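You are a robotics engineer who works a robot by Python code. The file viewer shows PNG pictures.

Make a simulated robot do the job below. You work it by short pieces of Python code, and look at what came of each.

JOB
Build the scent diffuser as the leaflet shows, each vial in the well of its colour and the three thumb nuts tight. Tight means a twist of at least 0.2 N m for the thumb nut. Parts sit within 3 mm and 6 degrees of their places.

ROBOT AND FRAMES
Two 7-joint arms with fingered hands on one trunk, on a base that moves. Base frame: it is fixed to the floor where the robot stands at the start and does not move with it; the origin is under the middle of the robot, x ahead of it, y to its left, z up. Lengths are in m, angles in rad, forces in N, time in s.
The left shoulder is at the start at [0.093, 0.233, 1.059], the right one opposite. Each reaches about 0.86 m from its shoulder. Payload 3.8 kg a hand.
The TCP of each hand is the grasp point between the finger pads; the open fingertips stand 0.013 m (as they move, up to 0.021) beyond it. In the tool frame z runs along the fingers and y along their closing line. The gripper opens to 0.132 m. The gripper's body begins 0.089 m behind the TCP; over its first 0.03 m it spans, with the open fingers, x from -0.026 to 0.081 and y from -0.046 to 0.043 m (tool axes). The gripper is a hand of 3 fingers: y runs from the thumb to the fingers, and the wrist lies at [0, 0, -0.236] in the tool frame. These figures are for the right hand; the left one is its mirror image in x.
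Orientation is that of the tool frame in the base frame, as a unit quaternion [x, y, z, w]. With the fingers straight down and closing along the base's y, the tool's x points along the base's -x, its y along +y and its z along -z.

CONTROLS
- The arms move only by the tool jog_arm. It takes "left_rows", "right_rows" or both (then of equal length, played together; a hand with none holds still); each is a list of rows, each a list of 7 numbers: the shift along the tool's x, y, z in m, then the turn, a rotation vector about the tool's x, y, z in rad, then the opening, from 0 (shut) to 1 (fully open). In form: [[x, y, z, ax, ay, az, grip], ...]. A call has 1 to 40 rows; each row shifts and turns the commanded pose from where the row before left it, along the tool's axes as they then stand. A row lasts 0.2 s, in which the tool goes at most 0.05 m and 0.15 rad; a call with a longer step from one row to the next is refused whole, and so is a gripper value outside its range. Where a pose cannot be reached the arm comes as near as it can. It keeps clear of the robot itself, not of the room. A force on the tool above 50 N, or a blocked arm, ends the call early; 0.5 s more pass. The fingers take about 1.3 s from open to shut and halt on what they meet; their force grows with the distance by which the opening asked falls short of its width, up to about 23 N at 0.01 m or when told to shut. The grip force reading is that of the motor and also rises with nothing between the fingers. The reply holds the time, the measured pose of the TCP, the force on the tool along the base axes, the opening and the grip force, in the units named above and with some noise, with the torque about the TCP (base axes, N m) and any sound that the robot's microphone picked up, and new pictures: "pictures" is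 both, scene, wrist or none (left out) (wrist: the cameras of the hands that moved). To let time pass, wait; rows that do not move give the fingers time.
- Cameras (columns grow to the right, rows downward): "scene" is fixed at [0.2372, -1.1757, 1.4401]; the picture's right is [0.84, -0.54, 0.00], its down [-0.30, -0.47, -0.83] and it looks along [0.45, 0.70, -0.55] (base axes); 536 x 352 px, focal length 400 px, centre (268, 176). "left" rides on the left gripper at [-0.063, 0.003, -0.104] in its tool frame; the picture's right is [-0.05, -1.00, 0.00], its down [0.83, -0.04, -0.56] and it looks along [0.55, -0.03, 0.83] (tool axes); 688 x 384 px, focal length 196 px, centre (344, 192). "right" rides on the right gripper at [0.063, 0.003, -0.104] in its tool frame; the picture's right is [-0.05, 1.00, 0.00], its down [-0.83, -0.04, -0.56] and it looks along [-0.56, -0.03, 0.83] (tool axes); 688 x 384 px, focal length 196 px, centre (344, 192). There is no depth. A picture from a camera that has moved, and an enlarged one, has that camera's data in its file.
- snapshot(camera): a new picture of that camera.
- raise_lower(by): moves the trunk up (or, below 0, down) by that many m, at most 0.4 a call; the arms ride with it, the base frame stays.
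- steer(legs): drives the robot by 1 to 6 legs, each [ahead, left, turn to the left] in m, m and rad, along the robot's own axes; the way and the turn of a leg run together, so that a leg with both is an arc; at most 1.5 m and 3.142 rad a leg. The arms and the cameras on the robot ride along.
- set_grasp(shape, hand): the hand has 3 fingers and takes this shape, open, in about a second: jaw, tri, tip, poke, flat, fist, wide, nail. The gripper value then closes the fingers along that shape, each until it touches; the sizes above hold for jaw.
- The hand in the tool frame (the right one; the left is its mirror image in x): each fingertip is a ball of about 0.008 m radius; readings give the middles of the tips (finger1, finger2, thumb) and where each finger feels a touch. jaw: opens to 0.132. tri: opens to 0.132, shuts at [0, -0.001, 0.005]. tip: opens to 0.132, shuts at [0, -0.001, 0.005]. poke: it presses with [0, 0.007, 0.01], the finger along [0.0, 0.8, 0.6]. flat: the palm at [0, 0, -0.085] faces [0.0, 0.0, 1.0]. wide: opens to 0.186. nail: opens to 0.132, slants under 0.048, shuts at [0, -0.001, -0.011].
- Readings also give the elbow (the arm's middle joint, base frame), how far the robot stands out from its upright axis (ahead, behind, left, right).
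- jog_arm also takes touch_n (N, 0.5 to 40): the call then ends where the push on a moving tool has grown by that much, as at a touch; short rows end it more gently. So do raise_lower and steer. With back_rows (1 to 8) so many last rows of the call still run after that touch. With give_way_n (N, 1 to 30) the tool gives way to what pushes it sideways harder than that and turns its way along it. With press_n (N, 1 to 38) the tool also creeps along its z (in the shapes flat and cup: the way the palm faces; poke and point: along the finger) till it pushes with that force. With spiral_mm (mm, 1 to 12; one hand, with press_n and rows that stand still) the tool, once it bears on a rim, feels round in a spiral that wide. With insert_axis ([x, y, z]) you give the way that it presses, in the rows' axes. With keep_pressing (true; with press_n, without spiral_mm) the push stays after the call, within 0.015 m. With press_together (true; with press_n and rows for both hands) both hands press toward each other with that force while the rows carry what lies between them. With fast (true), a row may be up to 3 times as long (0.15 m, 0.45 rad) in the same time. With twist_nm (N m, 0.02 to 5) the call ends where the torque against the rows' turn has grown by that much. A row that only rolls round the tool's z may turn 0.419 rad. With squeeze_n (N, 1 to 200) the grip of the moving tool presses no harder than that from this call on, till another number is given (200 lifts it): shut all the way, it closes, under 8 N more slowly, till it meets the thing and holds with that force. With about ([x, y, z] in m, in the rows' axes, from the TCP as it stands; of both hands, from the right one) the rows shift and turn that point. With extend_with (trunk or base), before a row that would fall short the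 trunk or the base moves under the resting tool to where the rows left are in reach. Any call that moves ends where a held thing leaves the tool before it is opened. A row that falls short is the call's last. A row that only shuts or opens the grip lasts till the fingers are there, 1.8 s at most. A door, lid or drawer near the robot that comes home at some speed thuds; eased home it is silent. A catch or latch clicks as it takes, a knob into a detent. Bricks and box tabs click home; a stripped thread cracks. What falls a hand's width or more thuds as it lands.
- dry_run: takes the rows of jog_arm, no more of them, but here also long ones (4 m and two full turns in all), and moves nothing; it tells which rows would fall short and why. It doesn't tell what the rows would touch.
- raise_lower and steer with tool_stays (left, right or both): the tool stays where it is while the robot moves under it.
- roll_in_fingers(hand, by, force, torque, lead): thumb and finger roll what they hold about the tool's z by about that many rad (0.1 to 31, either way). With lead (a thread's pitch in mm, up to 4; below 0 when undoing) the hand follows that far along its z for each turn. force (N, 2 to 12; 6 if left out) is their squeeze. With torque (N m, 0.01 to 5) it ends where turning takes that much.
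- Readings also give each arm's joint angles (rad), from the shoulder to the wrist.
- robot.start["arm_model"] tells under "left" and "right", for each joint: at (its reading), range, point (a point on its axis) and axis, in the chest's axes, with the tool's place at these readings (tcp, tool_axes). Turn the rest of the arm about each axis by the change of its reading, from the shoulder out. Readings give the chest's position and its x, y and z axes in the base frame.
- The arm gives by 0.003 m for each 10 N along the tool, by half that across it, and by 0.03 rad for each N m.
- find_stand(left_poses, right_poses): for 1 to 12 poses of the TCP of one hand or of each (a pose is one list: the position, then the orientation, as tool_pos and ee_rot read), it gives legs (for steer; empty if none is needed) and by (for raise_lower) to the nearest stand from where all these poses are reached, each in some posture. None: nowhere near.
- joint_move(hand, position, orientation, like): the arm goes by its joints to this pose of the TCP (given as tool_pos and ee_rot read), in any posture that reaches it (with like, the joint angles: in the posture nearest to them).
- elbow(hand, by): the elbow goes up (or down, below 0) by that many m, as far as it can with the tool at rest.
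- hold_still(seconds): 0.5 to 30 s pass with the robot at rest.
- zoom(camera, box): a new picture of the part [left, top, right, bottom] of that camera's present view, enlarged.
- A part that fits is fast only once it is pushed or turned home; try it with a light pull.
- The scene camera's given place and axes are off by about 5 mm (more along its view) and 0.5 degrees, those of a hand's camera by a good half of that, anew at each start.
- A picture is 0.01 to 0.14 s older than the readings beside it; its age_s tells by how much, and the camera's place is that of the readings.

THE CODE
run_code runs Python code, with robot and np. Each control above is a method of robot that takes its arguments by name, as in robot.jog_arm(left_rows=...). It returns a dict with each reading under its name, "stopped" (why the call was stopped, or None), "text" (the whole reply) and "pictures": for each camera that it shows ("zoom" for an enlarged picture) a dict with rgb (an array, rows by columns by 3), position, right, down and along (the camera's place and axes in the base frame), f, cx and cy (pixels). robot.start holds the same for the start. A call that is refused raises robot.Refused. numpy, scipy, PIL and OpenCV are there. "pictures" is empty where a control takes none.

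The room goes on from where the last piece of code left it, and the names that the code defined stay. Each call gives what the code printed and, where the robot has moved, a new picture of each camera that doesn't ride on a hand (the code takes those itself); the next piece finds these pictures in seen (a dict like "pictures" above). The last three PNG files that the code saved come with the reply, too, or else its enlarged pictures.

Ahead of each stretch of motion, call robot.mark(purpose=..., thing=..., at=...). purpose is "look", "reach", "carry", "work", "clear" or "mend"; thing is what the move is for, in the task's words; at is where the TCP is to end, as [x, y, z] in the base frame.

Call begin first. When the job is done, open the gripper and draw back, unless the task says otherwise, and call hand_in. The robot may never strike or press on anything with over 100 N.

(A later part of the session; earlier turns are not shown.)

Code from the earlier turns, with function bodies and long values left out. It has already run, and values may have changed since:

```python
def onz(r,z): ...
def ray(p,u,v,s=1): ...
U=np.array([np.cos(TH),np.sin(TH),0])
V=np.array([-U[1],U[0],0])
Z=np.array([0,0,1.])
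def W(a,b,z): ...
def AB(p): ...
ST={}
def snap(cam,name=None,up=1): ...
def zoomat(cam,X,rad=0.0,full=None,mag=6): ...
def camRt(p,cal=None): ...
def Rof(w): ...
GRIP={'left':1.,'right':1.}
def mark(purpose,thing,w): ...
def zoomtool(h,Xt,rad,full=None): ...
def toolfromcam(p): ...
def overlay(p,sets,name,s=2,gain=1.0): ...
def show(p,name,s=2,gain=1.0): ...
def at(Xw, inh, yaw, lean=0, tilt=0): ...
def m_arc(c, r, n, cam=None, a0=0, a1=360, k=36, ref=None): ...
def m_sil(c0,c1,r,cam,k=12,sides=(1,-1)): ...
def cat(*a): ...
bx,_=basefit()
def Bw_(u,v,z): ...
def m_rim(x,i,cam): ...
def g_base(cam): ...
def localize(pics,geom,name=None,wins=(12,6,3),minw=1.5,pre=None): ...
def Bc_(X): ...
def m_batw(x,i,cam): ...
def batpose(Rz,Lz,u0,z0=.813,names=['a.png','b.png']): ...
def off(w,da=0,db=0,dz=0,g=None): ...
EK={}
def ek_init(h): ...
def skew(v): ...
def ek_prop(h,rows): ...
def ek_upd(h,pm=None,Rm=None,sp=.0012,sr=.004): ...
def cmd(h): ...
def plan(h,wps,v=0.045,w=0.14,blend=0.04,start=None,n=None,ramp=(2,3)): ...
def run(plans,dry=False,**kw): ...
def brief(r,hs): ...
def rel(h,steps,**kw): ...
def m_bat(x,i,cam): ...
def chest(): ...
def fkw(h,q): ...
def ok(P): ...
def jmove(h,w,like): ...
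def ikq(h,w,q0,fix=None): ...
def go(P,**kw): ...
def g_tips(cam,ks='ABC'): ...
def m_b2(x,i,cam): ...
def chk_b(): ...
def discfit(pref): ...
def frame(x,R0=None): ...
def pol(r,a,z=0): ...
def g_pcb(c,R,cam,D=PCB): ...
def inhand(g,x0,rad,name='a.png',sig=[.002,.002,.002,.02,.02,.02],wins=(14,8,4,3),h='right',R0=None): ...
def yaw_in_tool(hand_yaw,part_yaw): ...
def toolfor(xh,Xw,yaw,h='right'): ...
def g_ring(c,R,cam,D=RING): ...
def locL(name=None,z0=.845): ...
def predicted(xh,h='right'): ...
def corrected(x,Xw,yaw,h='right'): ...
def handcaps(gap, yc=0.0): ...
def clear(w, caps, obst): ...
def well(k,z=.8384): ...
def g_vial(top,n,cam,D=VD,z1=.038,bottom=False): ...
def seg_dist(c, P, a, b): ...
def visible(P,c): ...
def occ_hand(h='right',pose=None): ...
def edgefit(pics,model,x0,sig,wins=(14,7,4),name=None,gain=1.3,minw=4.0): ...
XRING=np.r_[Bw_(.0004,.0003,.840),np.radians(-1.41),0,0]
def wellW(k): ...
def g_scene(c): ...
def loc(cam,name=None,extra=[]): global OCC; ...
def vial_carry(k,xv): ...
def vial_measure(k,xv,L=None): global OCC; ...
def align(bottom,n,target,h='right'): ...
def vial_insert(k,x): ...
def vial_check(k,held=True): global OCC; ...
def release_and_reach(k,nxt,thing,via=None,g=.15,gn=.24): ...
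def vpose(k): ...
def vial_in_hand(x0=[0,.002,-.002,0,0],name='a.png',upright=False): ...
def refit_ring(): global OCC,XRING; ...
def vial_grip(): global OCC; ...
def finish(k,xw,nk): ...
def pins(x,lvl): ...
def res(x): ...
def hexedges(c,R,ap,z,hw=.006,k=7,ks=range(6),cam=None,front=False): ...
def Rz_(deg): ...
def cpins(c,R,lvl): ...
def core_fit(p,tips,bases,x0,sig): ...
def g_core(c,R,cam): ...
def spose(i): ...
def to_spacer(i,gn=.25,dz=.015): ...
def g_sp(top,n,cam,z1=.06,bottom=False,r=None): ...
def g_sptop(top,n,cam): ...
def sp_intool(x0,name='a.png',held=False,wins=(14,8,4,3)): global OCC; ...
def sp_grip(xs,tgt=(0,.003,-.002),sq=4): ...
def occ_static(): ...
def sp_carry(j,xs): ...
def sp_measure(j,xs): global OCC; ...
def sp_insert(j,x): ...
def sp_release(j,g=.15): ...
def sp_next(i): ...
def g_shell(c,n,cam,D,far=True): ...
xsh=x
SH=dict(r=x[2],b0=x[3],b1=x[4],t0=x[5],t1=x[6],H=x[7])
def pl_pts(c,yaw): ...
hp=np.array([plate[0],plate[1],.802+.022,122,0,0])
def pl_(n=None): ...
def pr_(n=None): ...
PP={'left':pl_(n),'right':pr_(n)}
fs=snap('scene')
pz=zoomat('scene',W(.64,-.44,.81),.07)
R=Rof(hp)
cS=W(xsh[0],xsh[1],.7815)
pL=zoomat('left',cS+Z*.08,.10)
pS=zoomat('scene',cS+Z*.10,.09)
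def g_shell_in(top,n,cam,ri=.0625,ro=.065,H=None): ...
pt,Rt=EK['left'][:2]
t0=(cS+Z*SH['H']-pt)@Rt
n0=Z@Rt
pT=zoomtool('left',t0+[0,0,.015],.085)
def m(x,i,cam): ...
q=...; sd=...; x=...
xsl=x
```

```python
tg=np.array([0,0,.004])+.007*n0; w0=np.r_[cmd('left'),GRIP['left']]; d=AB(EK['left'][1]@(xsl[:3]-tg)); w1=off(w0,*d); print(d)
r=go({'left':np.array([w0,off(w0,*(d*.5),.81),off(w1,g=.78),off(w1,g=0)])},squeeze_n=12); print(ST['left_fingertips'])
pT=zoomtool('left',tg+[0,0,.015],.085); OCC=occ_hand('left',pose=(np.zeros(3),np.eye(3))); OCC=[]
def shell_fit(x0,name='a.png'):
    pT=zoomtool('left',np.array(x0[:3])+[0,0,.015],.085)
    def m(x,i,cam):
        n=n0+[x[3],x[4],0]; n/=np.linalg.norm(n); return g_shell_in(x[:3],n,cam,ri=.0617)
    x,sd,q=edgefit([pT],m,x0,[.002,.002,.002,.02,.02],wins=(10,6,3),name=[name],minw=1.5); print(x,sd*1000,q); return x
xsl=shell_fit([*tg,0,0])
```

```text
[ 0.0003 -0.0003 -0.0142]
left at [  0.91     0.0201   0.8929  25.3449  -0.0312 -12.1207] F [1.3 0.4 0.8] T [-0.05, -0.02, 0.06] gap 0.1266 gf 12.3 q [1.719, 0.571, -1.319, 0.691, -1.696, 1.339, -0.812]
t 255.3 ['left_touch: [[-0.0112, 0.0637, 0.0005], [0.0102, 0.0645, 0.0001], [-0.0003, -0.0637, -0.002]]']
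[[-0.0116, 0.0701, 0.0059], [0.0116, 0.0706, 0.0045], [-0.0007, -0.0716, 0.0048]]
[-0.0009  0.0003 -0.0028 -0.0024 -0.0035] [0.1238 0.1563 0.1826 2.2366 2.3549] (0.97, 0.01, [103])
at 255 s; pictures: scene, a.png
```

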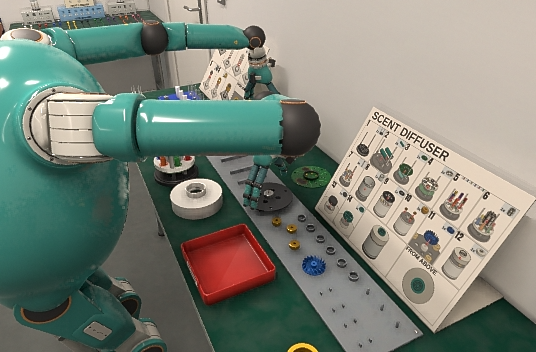

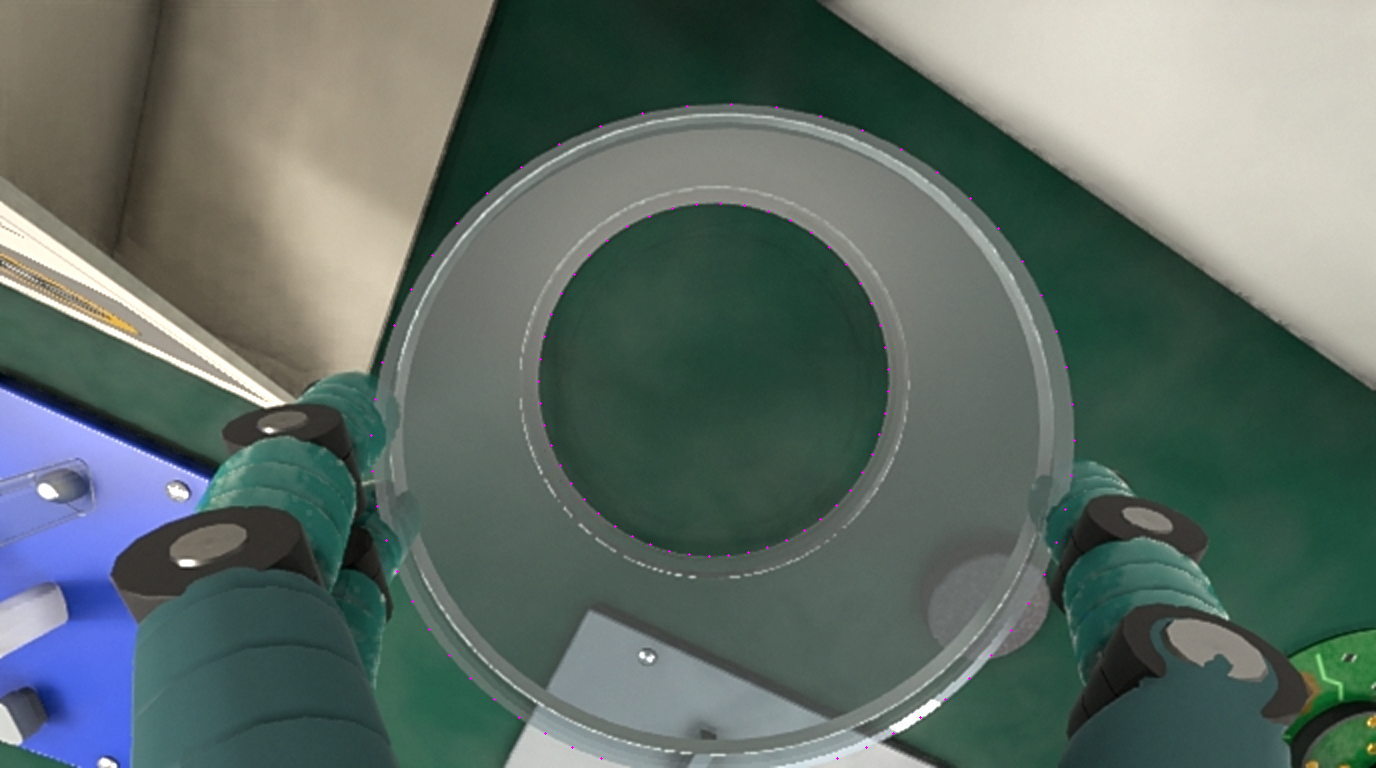

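```python
nh=n0+[xsl[3],xsl[4],0]; nh/=np.linalg.norm(nh)
hv=at((bx[0],bx[1],.942+SH['H']),xsl[:3],92,0,-12); print(hv)
mark('carry','shell',(hv[0],hv[1],.906)); c1=cmd('left')
P=plan('left',[off(c1,-.003,0,.06),(.79,-.015,1.065,45,0,-12),(hv[0]+.012,hv[1]+.004,1.068,92,0,-12),hv],v=.036,w=.12,blend=[.03,.07,.012],ramp=(4,4)); print(P.round(3))
assert all(p[2]-.112>.94 for p in P if np.hypot(p[0]-hv[0],p[1]-hv[1])<.135)
r=go({'left':P}); xsl2=shell_fit(xsl); snap('right','b.png',2)
```

```text
[  0.5499  -0.1076   1.0539  92.       0.     -12.    ]
[[  0.91    0.02    0.892  25.223  -0.058 -11.997   0.   ]
 [  0.909   0.02    0.899  25.223  -0.058 -11.997   0.   ]
 [  0.909   0.02    0.913  25.223  -0.058 -11.997   0.   ]
 [  0.907   0.02    0.933  25.355  -0.057 -11.997   0.   ]
 [  0.897   0.017   0.959  26.875  -0.053 -11.997   0.   ]
 [  0.874   0.01    0.983  30.675  -0.042 -11.998   0.   ]
 [  0.85    0.003   1.007  34.763  -0.03  -11.999   0.   ]
 [  0.826  -0.004   1.029  38.982  -0.018 -11.999   0.   ]
 [  0.798  -0.013   1.047  43.98   -0.009 -12.      0.   ]
 [  0.768  -0.024   1.06   49.746  -0.003 -12.      0.   ]
 [  0.736  -0.036   1.065  56.063  -0.    -12.      0.   ]
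 [  0.705  -0.048   1.066  62.604   0.    -12.      0.   ]
 [  0.673  -0.061   1.067  69.149   0.    -12.      0.   ]
 [  0.641  -0.073   1.067  75.695   0.    -12.      0.   ]
 [  0.609  -0.085   1.067  82.241   0.    -12.      0.   ]
 [  0.584  -0.095   1.068  87.477   0.    -12.      0.   ]
 [  0.565  -0.102   1.067  91.149   0.    -12.      0.   ]
 [  0.554  -0.106   1.059  92.      0.    -12.      0.   ]
 [  0.55   -0.108   1.054  92.      0.    -12.      0.   ]]
left at [  0.549   -0.1059   1.0549  91.8287   0.1282 -12.1118] F [ 0.2  0.8 -1.8] T [0.0, -0.03, -0.03] gap 0.1258 gf 12.0 q [2.077, 0.995, -1.269, 2.225, -1.171, 1.728, 1.538]
t 259.2 ['left_touch: [[-0.0106, 0.0633, -0.0004], [0.0098, 0.0644, 0.0007], [0.0003, -0.0644, -0.0007]]']
[ 0.0004 -0.0001 -0.0027  0.0044 -0.0062] [0.2021 0.3058 0.2341 2.9776 3.6155] (0.75, 0.41, [110])
at 259 s; pictures: scene, a.png, b.png
```

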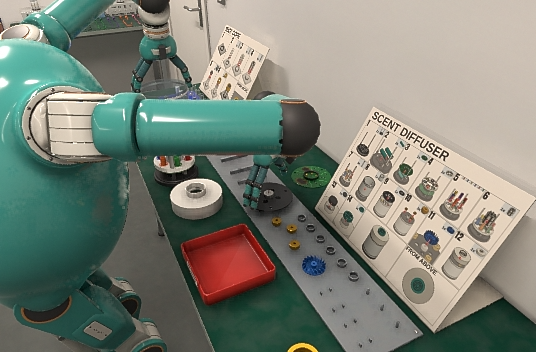

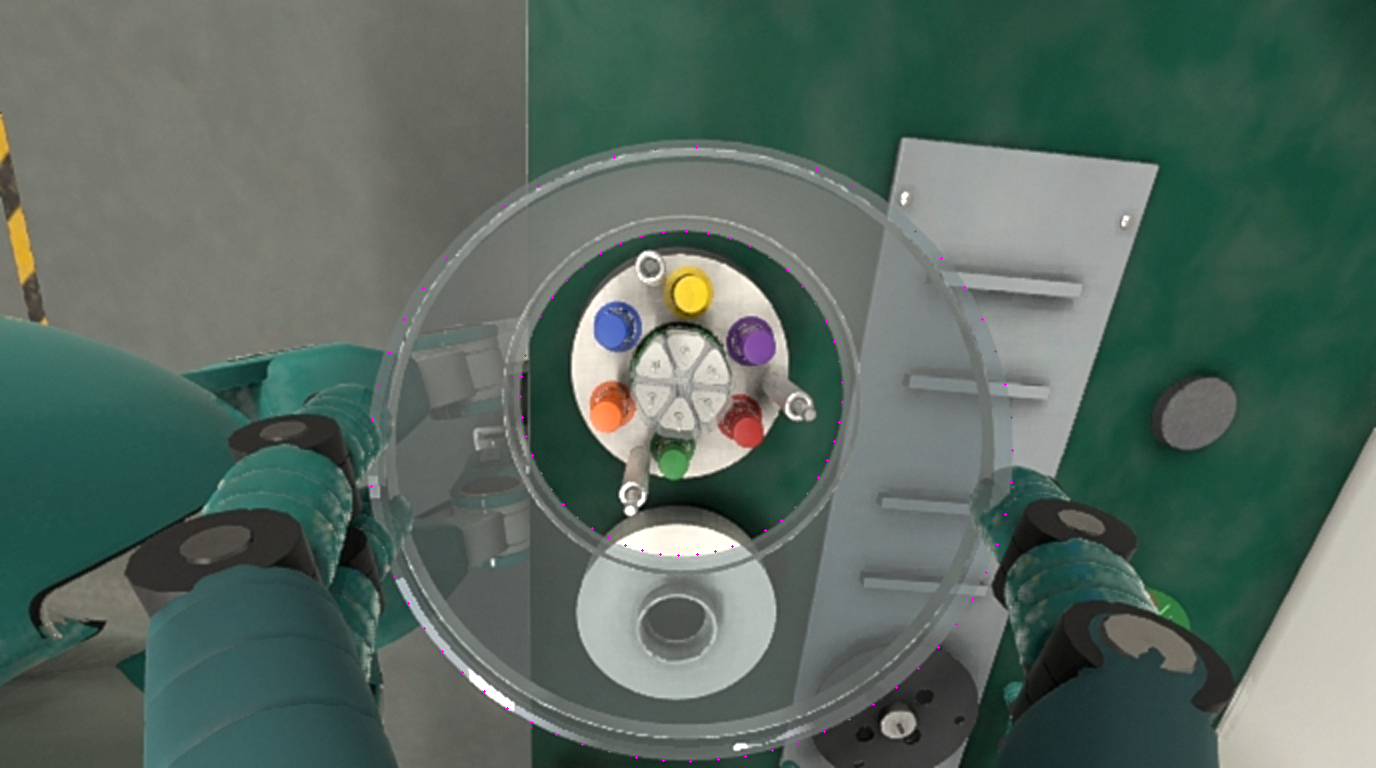

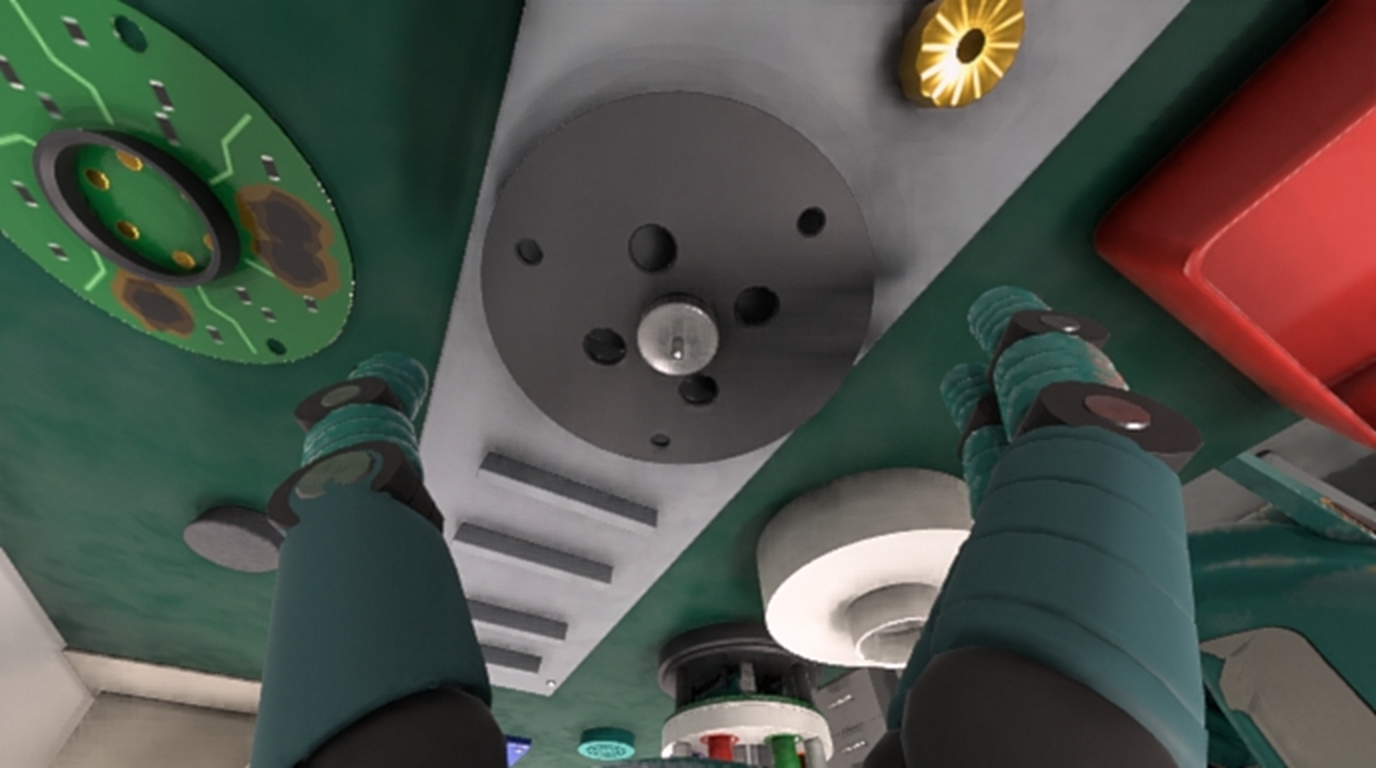

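```python
def shell_world(x0):
    global OCC
    OCC=occ_static(); p=zoomat('left',Bw_(0,0,.86),.07)
    localize([p],lambda c,i:cat(g_ring(*frame(XRING),c),m_arc(XRING[:3],.0586,Z,c,k=60),g_tips(c)),name=['b.png'],wins=(10,6,3)); OCC=[]
    x=shell_fit(x0); x=shell_fit(x); pt,Rt=toolfromcam(p); n=n0+[x[3],x[4],0]; n=Rt@n/np.linalg.norm(n); top=pt+Rt@x[:3]; bot=top-n*SH['H']
    print('top',Bc_(top),'bottom',Bc_(bot),'tilt',np.degrees([n@U,n@V]).round(2),'tool',AB(pt-EK['left'][0])); return x,bot,n,pt
xsl,bot,nn,pt=shell_world(xsl2)
```

```text
view left [-0.16  0.06 -0.41 -0.63 -0.52 -0.28] sd [0.38 0.39 0.35 1.15 1.15 1.23] (0.86, 0.28, [211])
[ 0.0005  0.     -0.0026  0.0048 -0.0052] [0.2053 0.2997 0.219  2.9218 3.5562] (0.75, 0.38, [110])
[ 0.0005  0.     -0.0026  0.0047 -0.0049] [0.2086 0.2992 0.2172 2.998  3.6185] (0.77, 0.35, [110])
top [-0.0005 -0.0019  1.0564] bottom [-0.0008 -0.001   0.9416] tilt [ 0.15 -0.44] tool [-0.0005 -0.0013 -0.0001]
at 259 s; pictures: b.png, a.png
```

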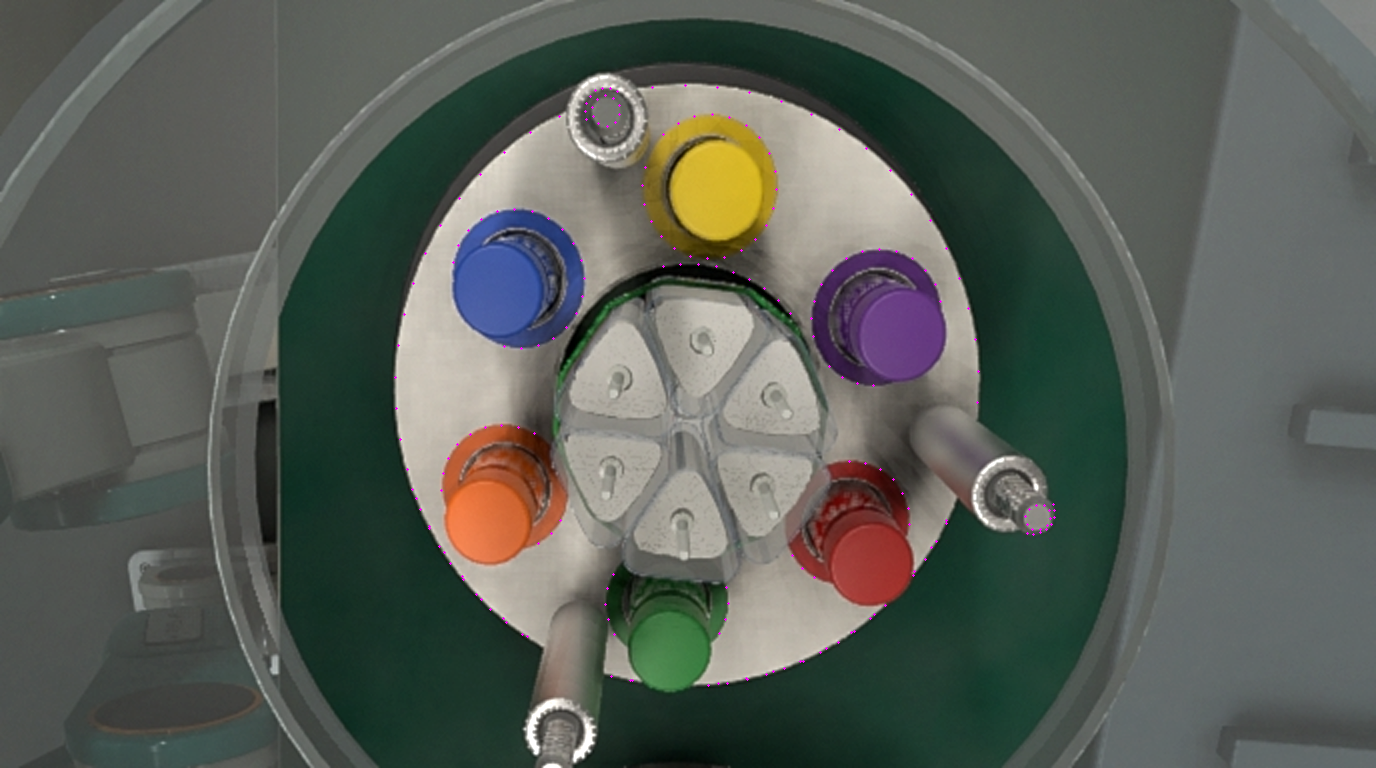

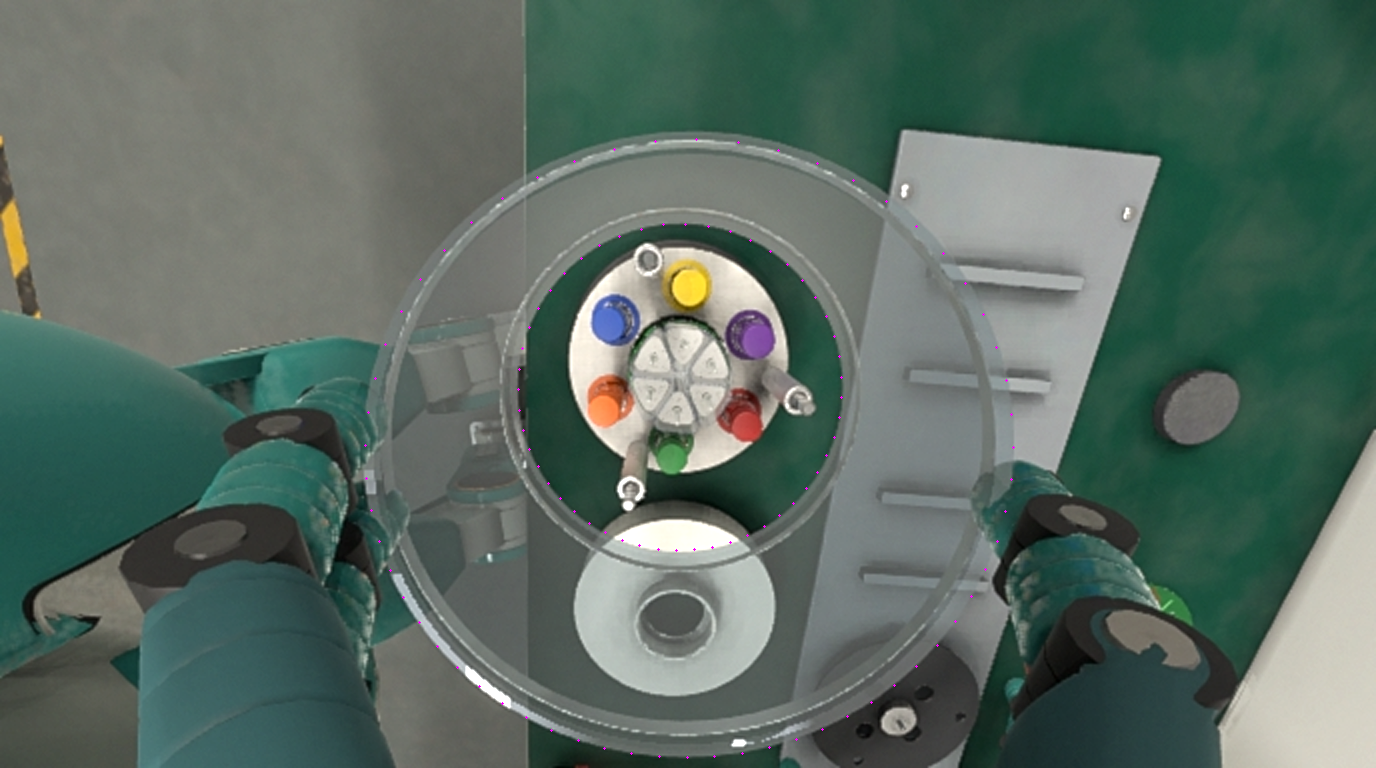

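```python
pT=zoomtool('left',np.array(xsl[:3])+[0,0,.015],.085)
def m(x,i,cam):
    n=n0+[x[3],x[4],0]; n/=np.linalg.norm(n); return g_shell_in(x[:3],n,cam,ri=.0617)
x,sd,q=edgefit([pT],m,[-.0007,0,-.003,-.003,-.004],[.002,.002,.002,.02,.02],wins=(3,2,2),name=['a.png'],minw=1.5); print(x,q)
if q[0]>.8:
    xsl=x; Rt=EK['left'][1]; n=n0+[x[3],x[4],0]; nn=Rt@n/np.linalg.norm(n); bot=pt+Rt@x[:3]-nn*SH['H']; print(Bc_(bot),np.degrees([nn@U,nn@V]))
t1=align(bot,nn,Bw_(0,0,.930),h='left'); w0=np.r_[cmd('left'),0]; w1=np.r_[t1,0]; print(w1)
r=go({'left':np.array([w0,(w0+w1)/2,w1]+[off(w1,0,0,-d) for d in(.01,.025,.045,.065,.08,.09,.10,.115,.125,.130,.133,.136,.138,.140)])},touch_n=3.5)
print('bottom at',round(cmd('left')[2]-t1[2]+.930,4))
show(zoomtool('left',np.array(xsl[:3])+[0,0,.04],.07),'b.png'); pR=zoomat('right',Bw_(0,0,.80),.06); show(pR,'c.png',gain=1.5)
```

```text
[-0.0007  0.0004 -0.0028 -0.0052 -0.0024] (0.95, 0.03, [110])
[-0.001  -0.0012  0.9421] [0.0397 0.2229]
[  0.5504  -0.1062   1.0421  91.9181   0.0566 -12.2186   0.    ]
left at [  0.5496  -0.1064   0.9095  91.8369   0.0506 -12.0283] F [-0.3 -0.4 -1.4] T [-0.03, -0.02, -0.01] gap 0.1264 gf 12.1 q [1.824, 0.894, -1.489, 2.295, -1.569, 1.559, 1.634]
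t 266.1 ['left_touch: [[-0.0108, 0.0647, 0.0021], [0.0093, 0.0646, -0.0005], [-0.0006, -0.0638, -0.0003]]', "stopped in row 15 (left hand): the force on the tool changed by as much as was asked; the commanded pose now lies on the row's line, as far along as the tool got"]
bottom at 0.7974
at 266 s; pictures: scene, a.png, b.png, c.png
```

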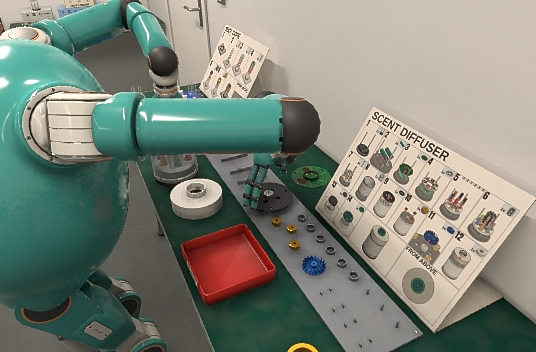

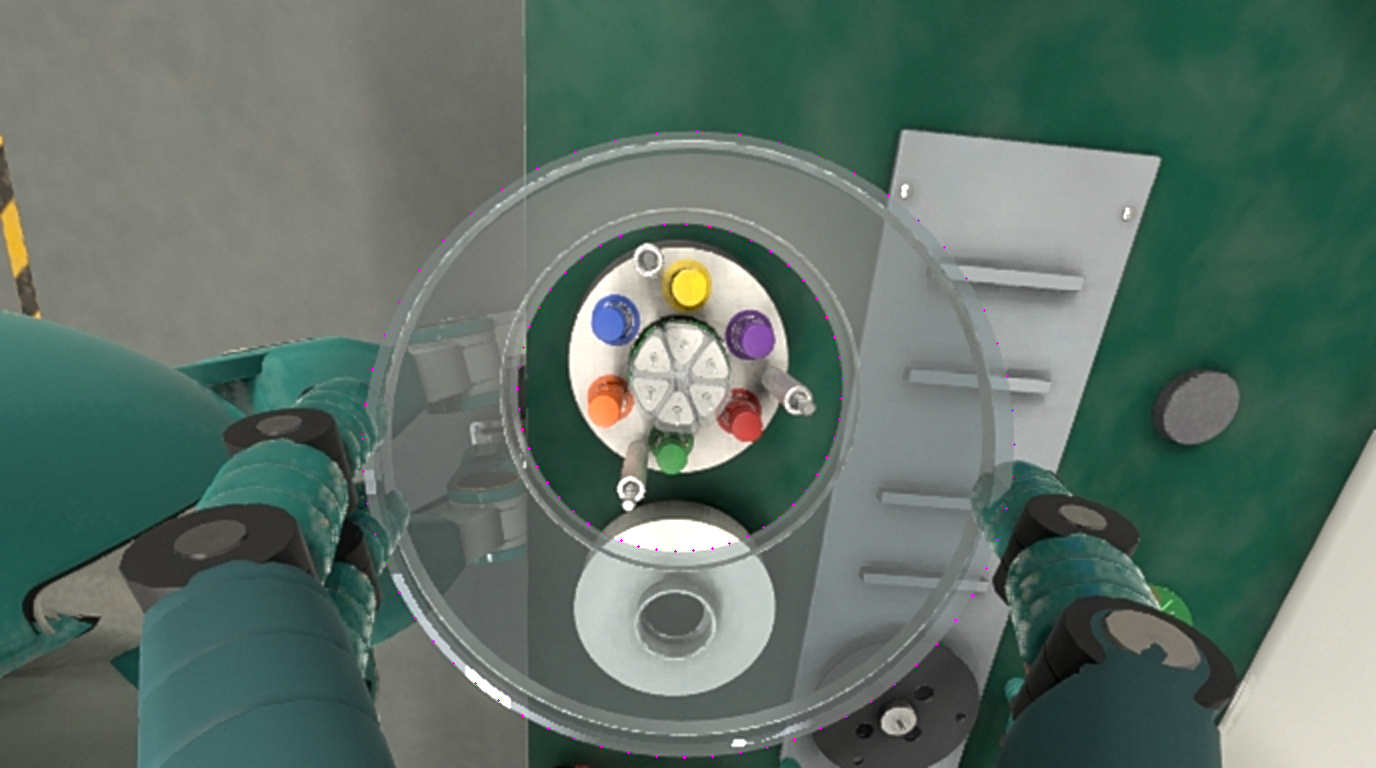

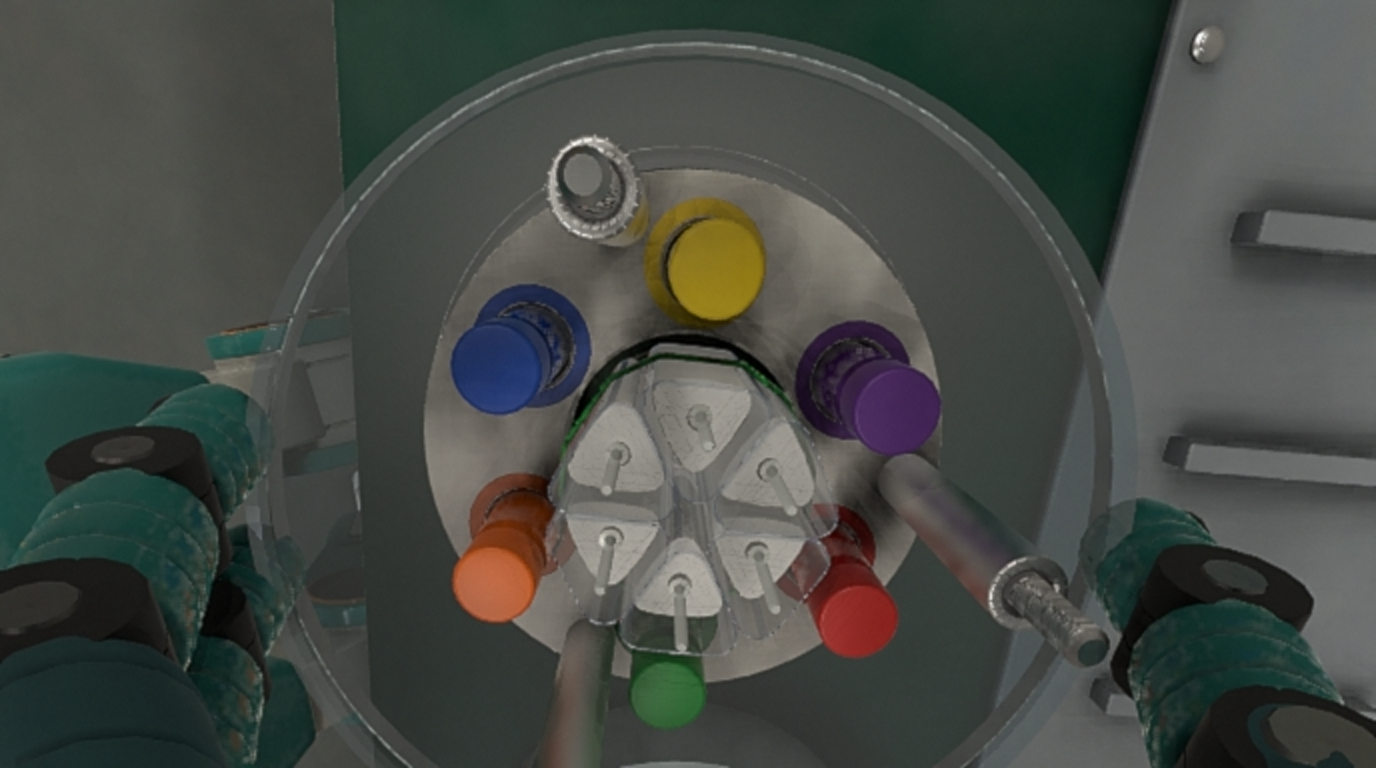

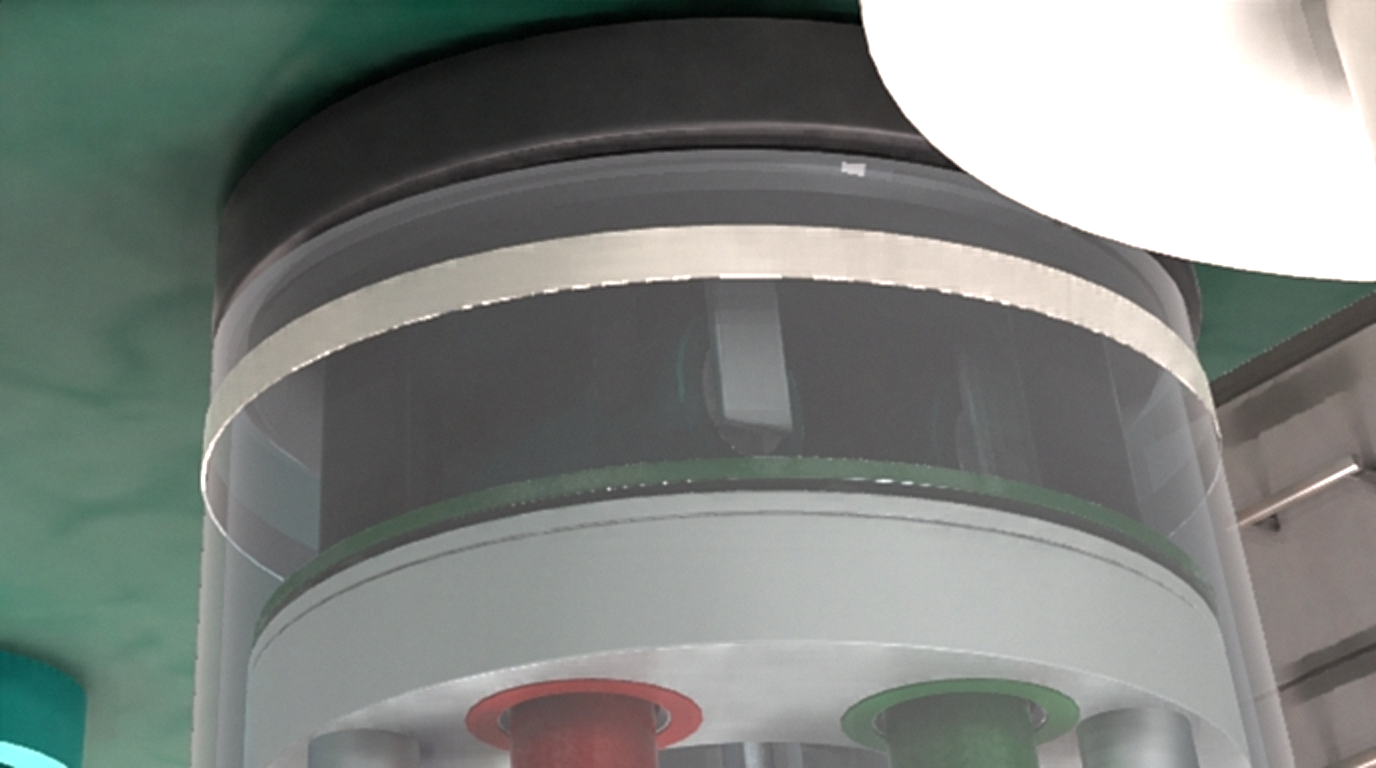

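```python
OCC=[(W(.562,-.272,.78),W(.562,-.272,.80),.07)]
pR=zoomat('right',Bw_(0,0,.81),.075)
localize([pR],lambda c,i:cat(m_arc(Bw_(0,0,.783),.066,Z,c,-75,75,30),m_arc(XRING[:3],.0586,Z,c,-75,75,30),g_ring(*frame(XRING),c),m_sil(Bw_(0,0,.784),Bw_(0,0,.792),.066,c,k=6)),name=['a.png'],wins=(14,8,4,3))
OCC=occ_static()+occ_hand('left'); pL=zoomat('left',Bw_(0,0,.885),.07)
localize([pL],lambda c,i:cat(g_ring(*frame(XRING),c),m_arc(XRING[:3],.0586,Z,c,k=60),g_tips(c)),wins=(10,6,3))
OCC=[(W(.562,-.272,.78),W(.562,-.272,.80),.07)]
def m(x,i,cam):
    n=Z+x[3]*U+x[4]*V; n/=np.linalg.norm(n)
    if i==0: return cat(*[m_arc(x[:3]+n*z,.0652,n,cam,-85,85,k=30) for z in(SH['b0'],SH['b1'])],m_arc(x[:3],.065,n,cam,-60,60,k=20),m_sil(x[:3]+n*.016,x[:3]+n*.05,.065,cam,k=10))
    return m_arc(x[:3]+n*SH['H'],.065,n,cam,k=80)
x,sd,q=edgefit([pR,pL],m,[*Bw_(0,0,.7965),0,0],[.002]*3+[.01,.01],wins=(12,6,3,2),name=['c.png','b.png'],minw=1.5); OCC=[]; print(Bc_(x[:3]),np.degrees(x[3:]),sd*1000,q)
```

```text
view right [ 0.32 -0.19  0.8   0.34 -0.17  0.09] sd [0.51 0.49 0.58 1.26 1.22 1.27] (0.43, 0.69, [169])
view left [ 0.47  0.27 -1.04 -1.17 -0.23  0.15] sd [0.21 0.25 0.23 1.3  1.17 1.33] (0.79, 0.26, [170])
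[0.0002 0.0003 0.7967] [0.0288 0.3925] [0.2406 0.4681 0.1551 3.5878 4.2104] (0.43, 0.56, [70, 58])
at 266 s; pictures: a.png, c.png, b.png
```

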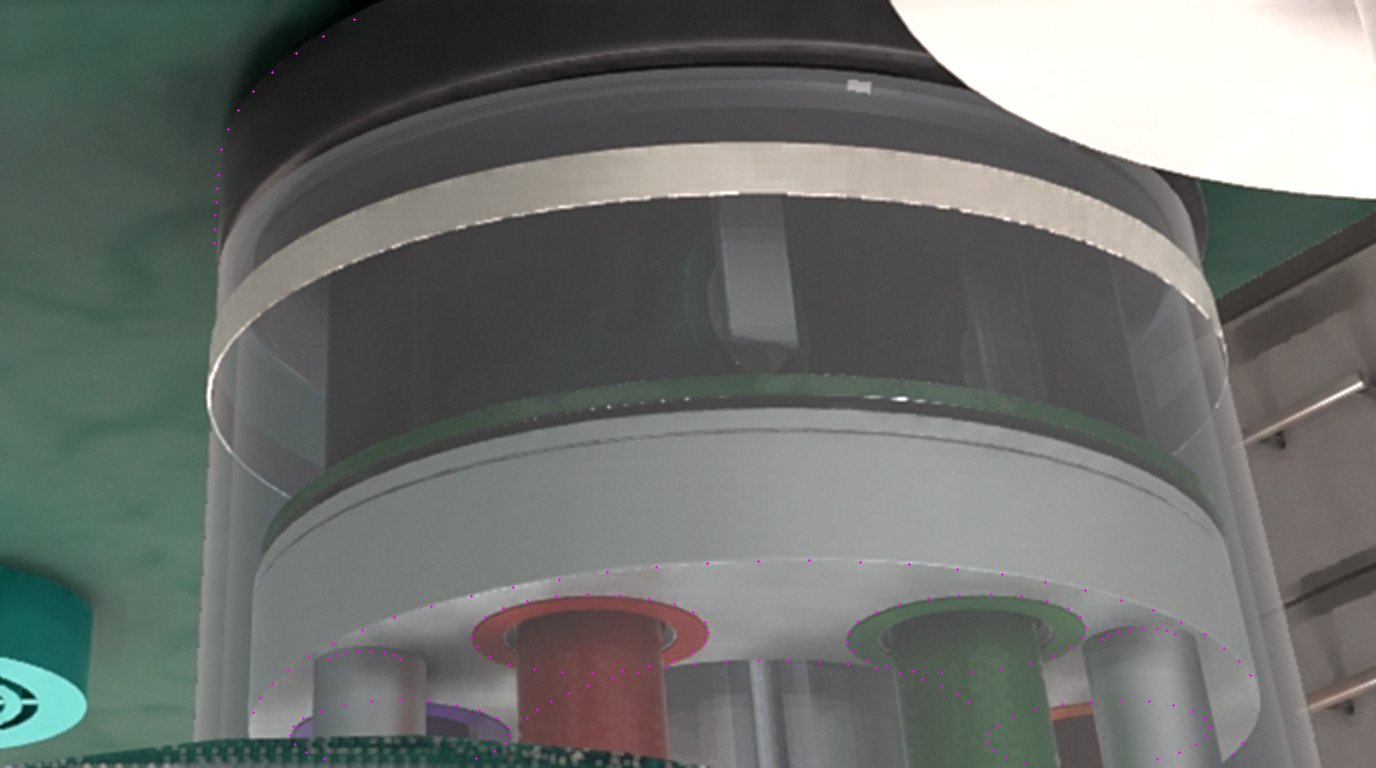

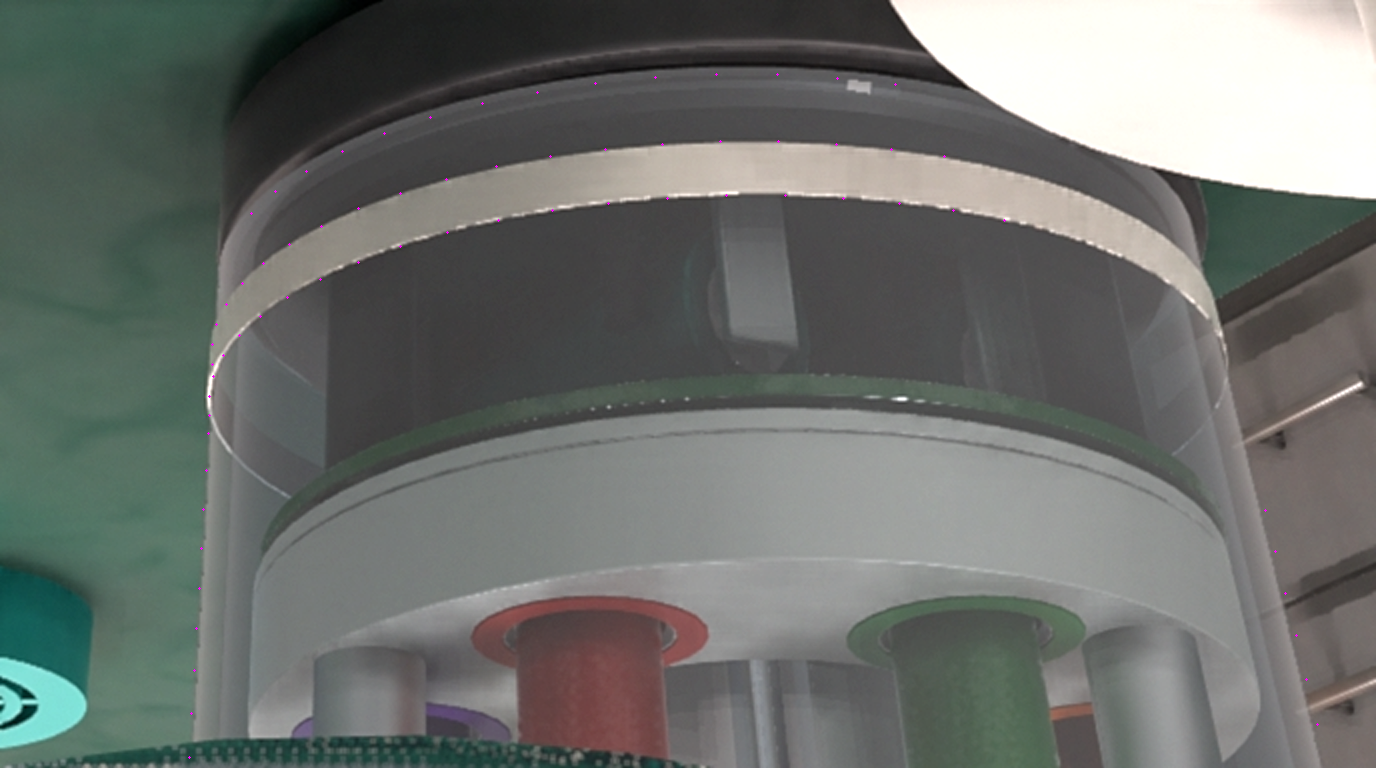

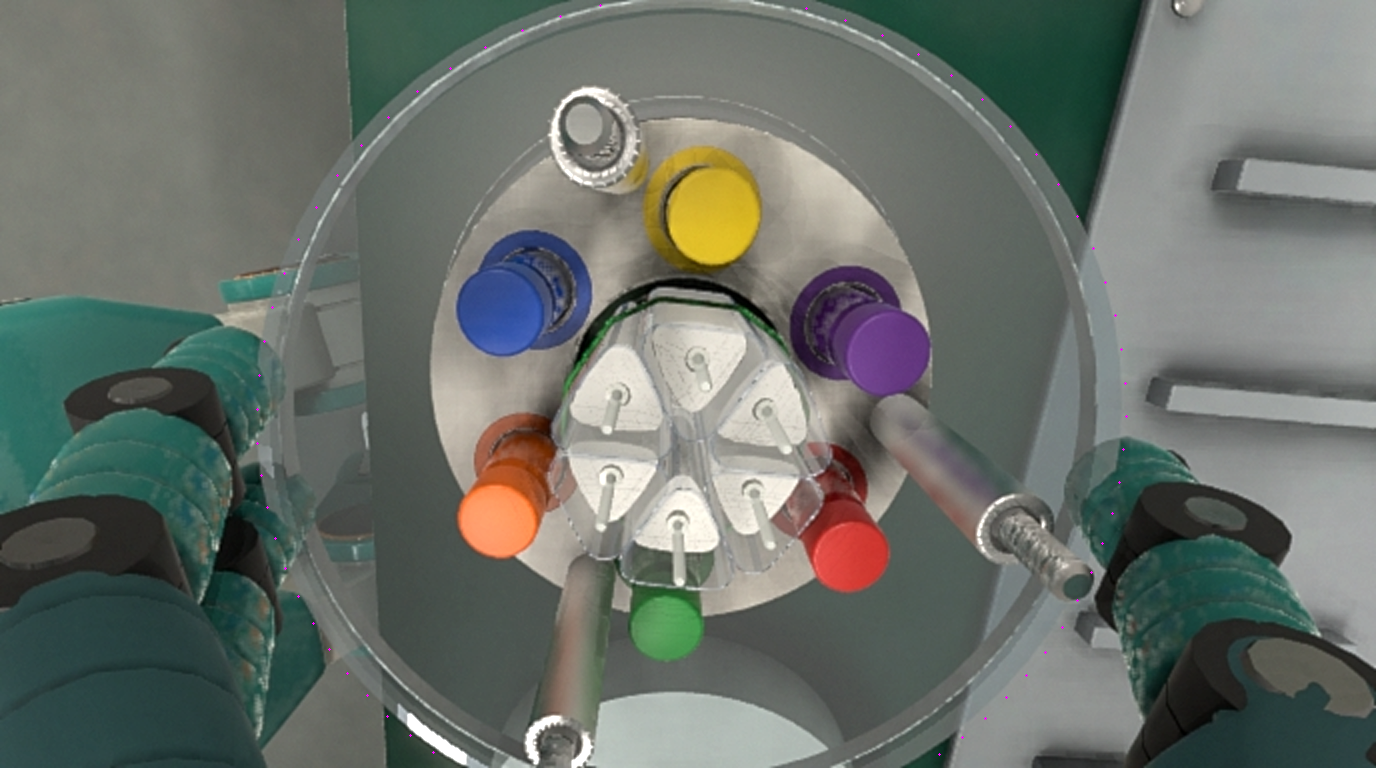

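```python
w0=np.r_[cmd('left'),0]; z0=w0[2]
r=go({'left':np.array([w0]+[off(w0,0,0,-d) for d in(.001,.002,.003,.004,.005,.006)])},touch_n=8); print(cmd('left')[2]-z0)
pR=zoomat('right',Bw_(0,0,.80),.06); show(pR,'c.png',gain=1.5)
```

```text
left at [  0.5501  -0.1064   0.9092  91.7843  -0.1962 -11.9302] F [-0.6 -0.8  0.6] T [-0.02, 0.1, 0.04] gap 0.1264 gf 11.6 q [1.822, 0.894, -1.489, 2.292, -1.569, 1.559, 1.63]
t 267.7 ['left_touch: [[-0.0114, 0.0649, 0.0021], [0.0099, 0.064, 0.0001], [0.0005, -0.0642, 0.0002]]', "stopped in row 6 (left hand): the force on the tool changed by as much as was asked; the commanded pose now lies on the row's line, as far along as the tool got"]
-0.0003024261509767534
at 268 s; pictures: scene, c.png
```

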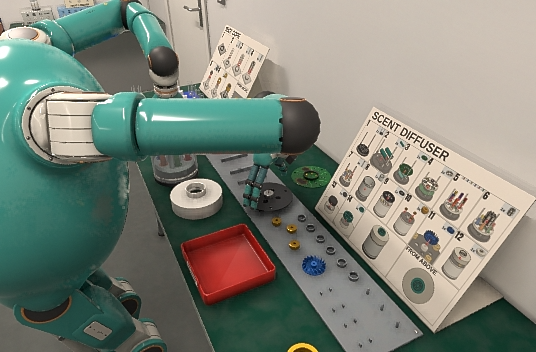

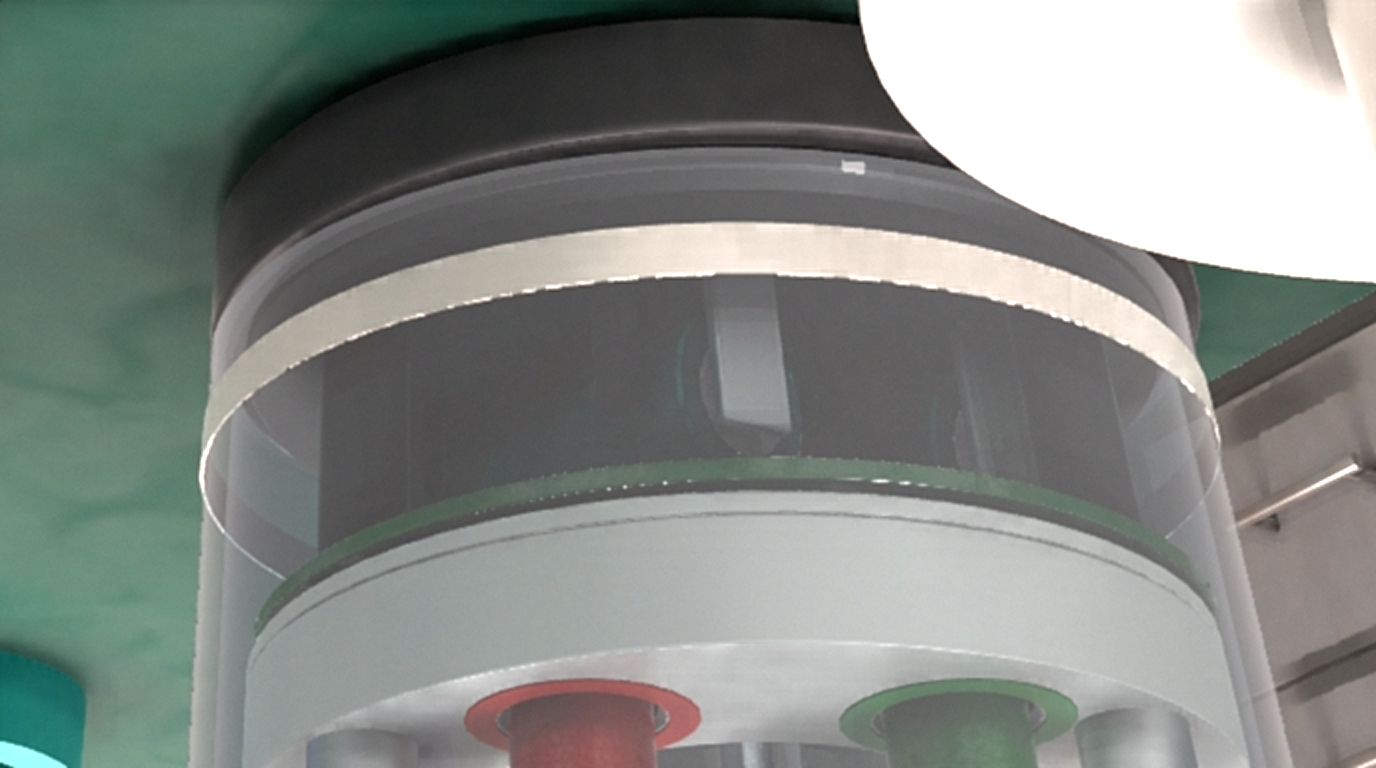

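```python
cam=camRt(pR)[1]; d=cam-Bw_(0,0,0); d[2]=0; d/=np.linalg.norm(d); e=np.cross(Z,d)
p1=zoomat('right',Bw_(0,0,.796)+.062*e,.005); show(p1,'a.png',2,2.2)
p2=zoomat('scene',Bw_(0,0,.80),.02); show(p2,'b.png',3,1.6)
im=np.asarray(p1['rgb']); print(im.shape)
```

```text
(384, 688, 3)
at 268 s; pictures: a.png, b.png
```

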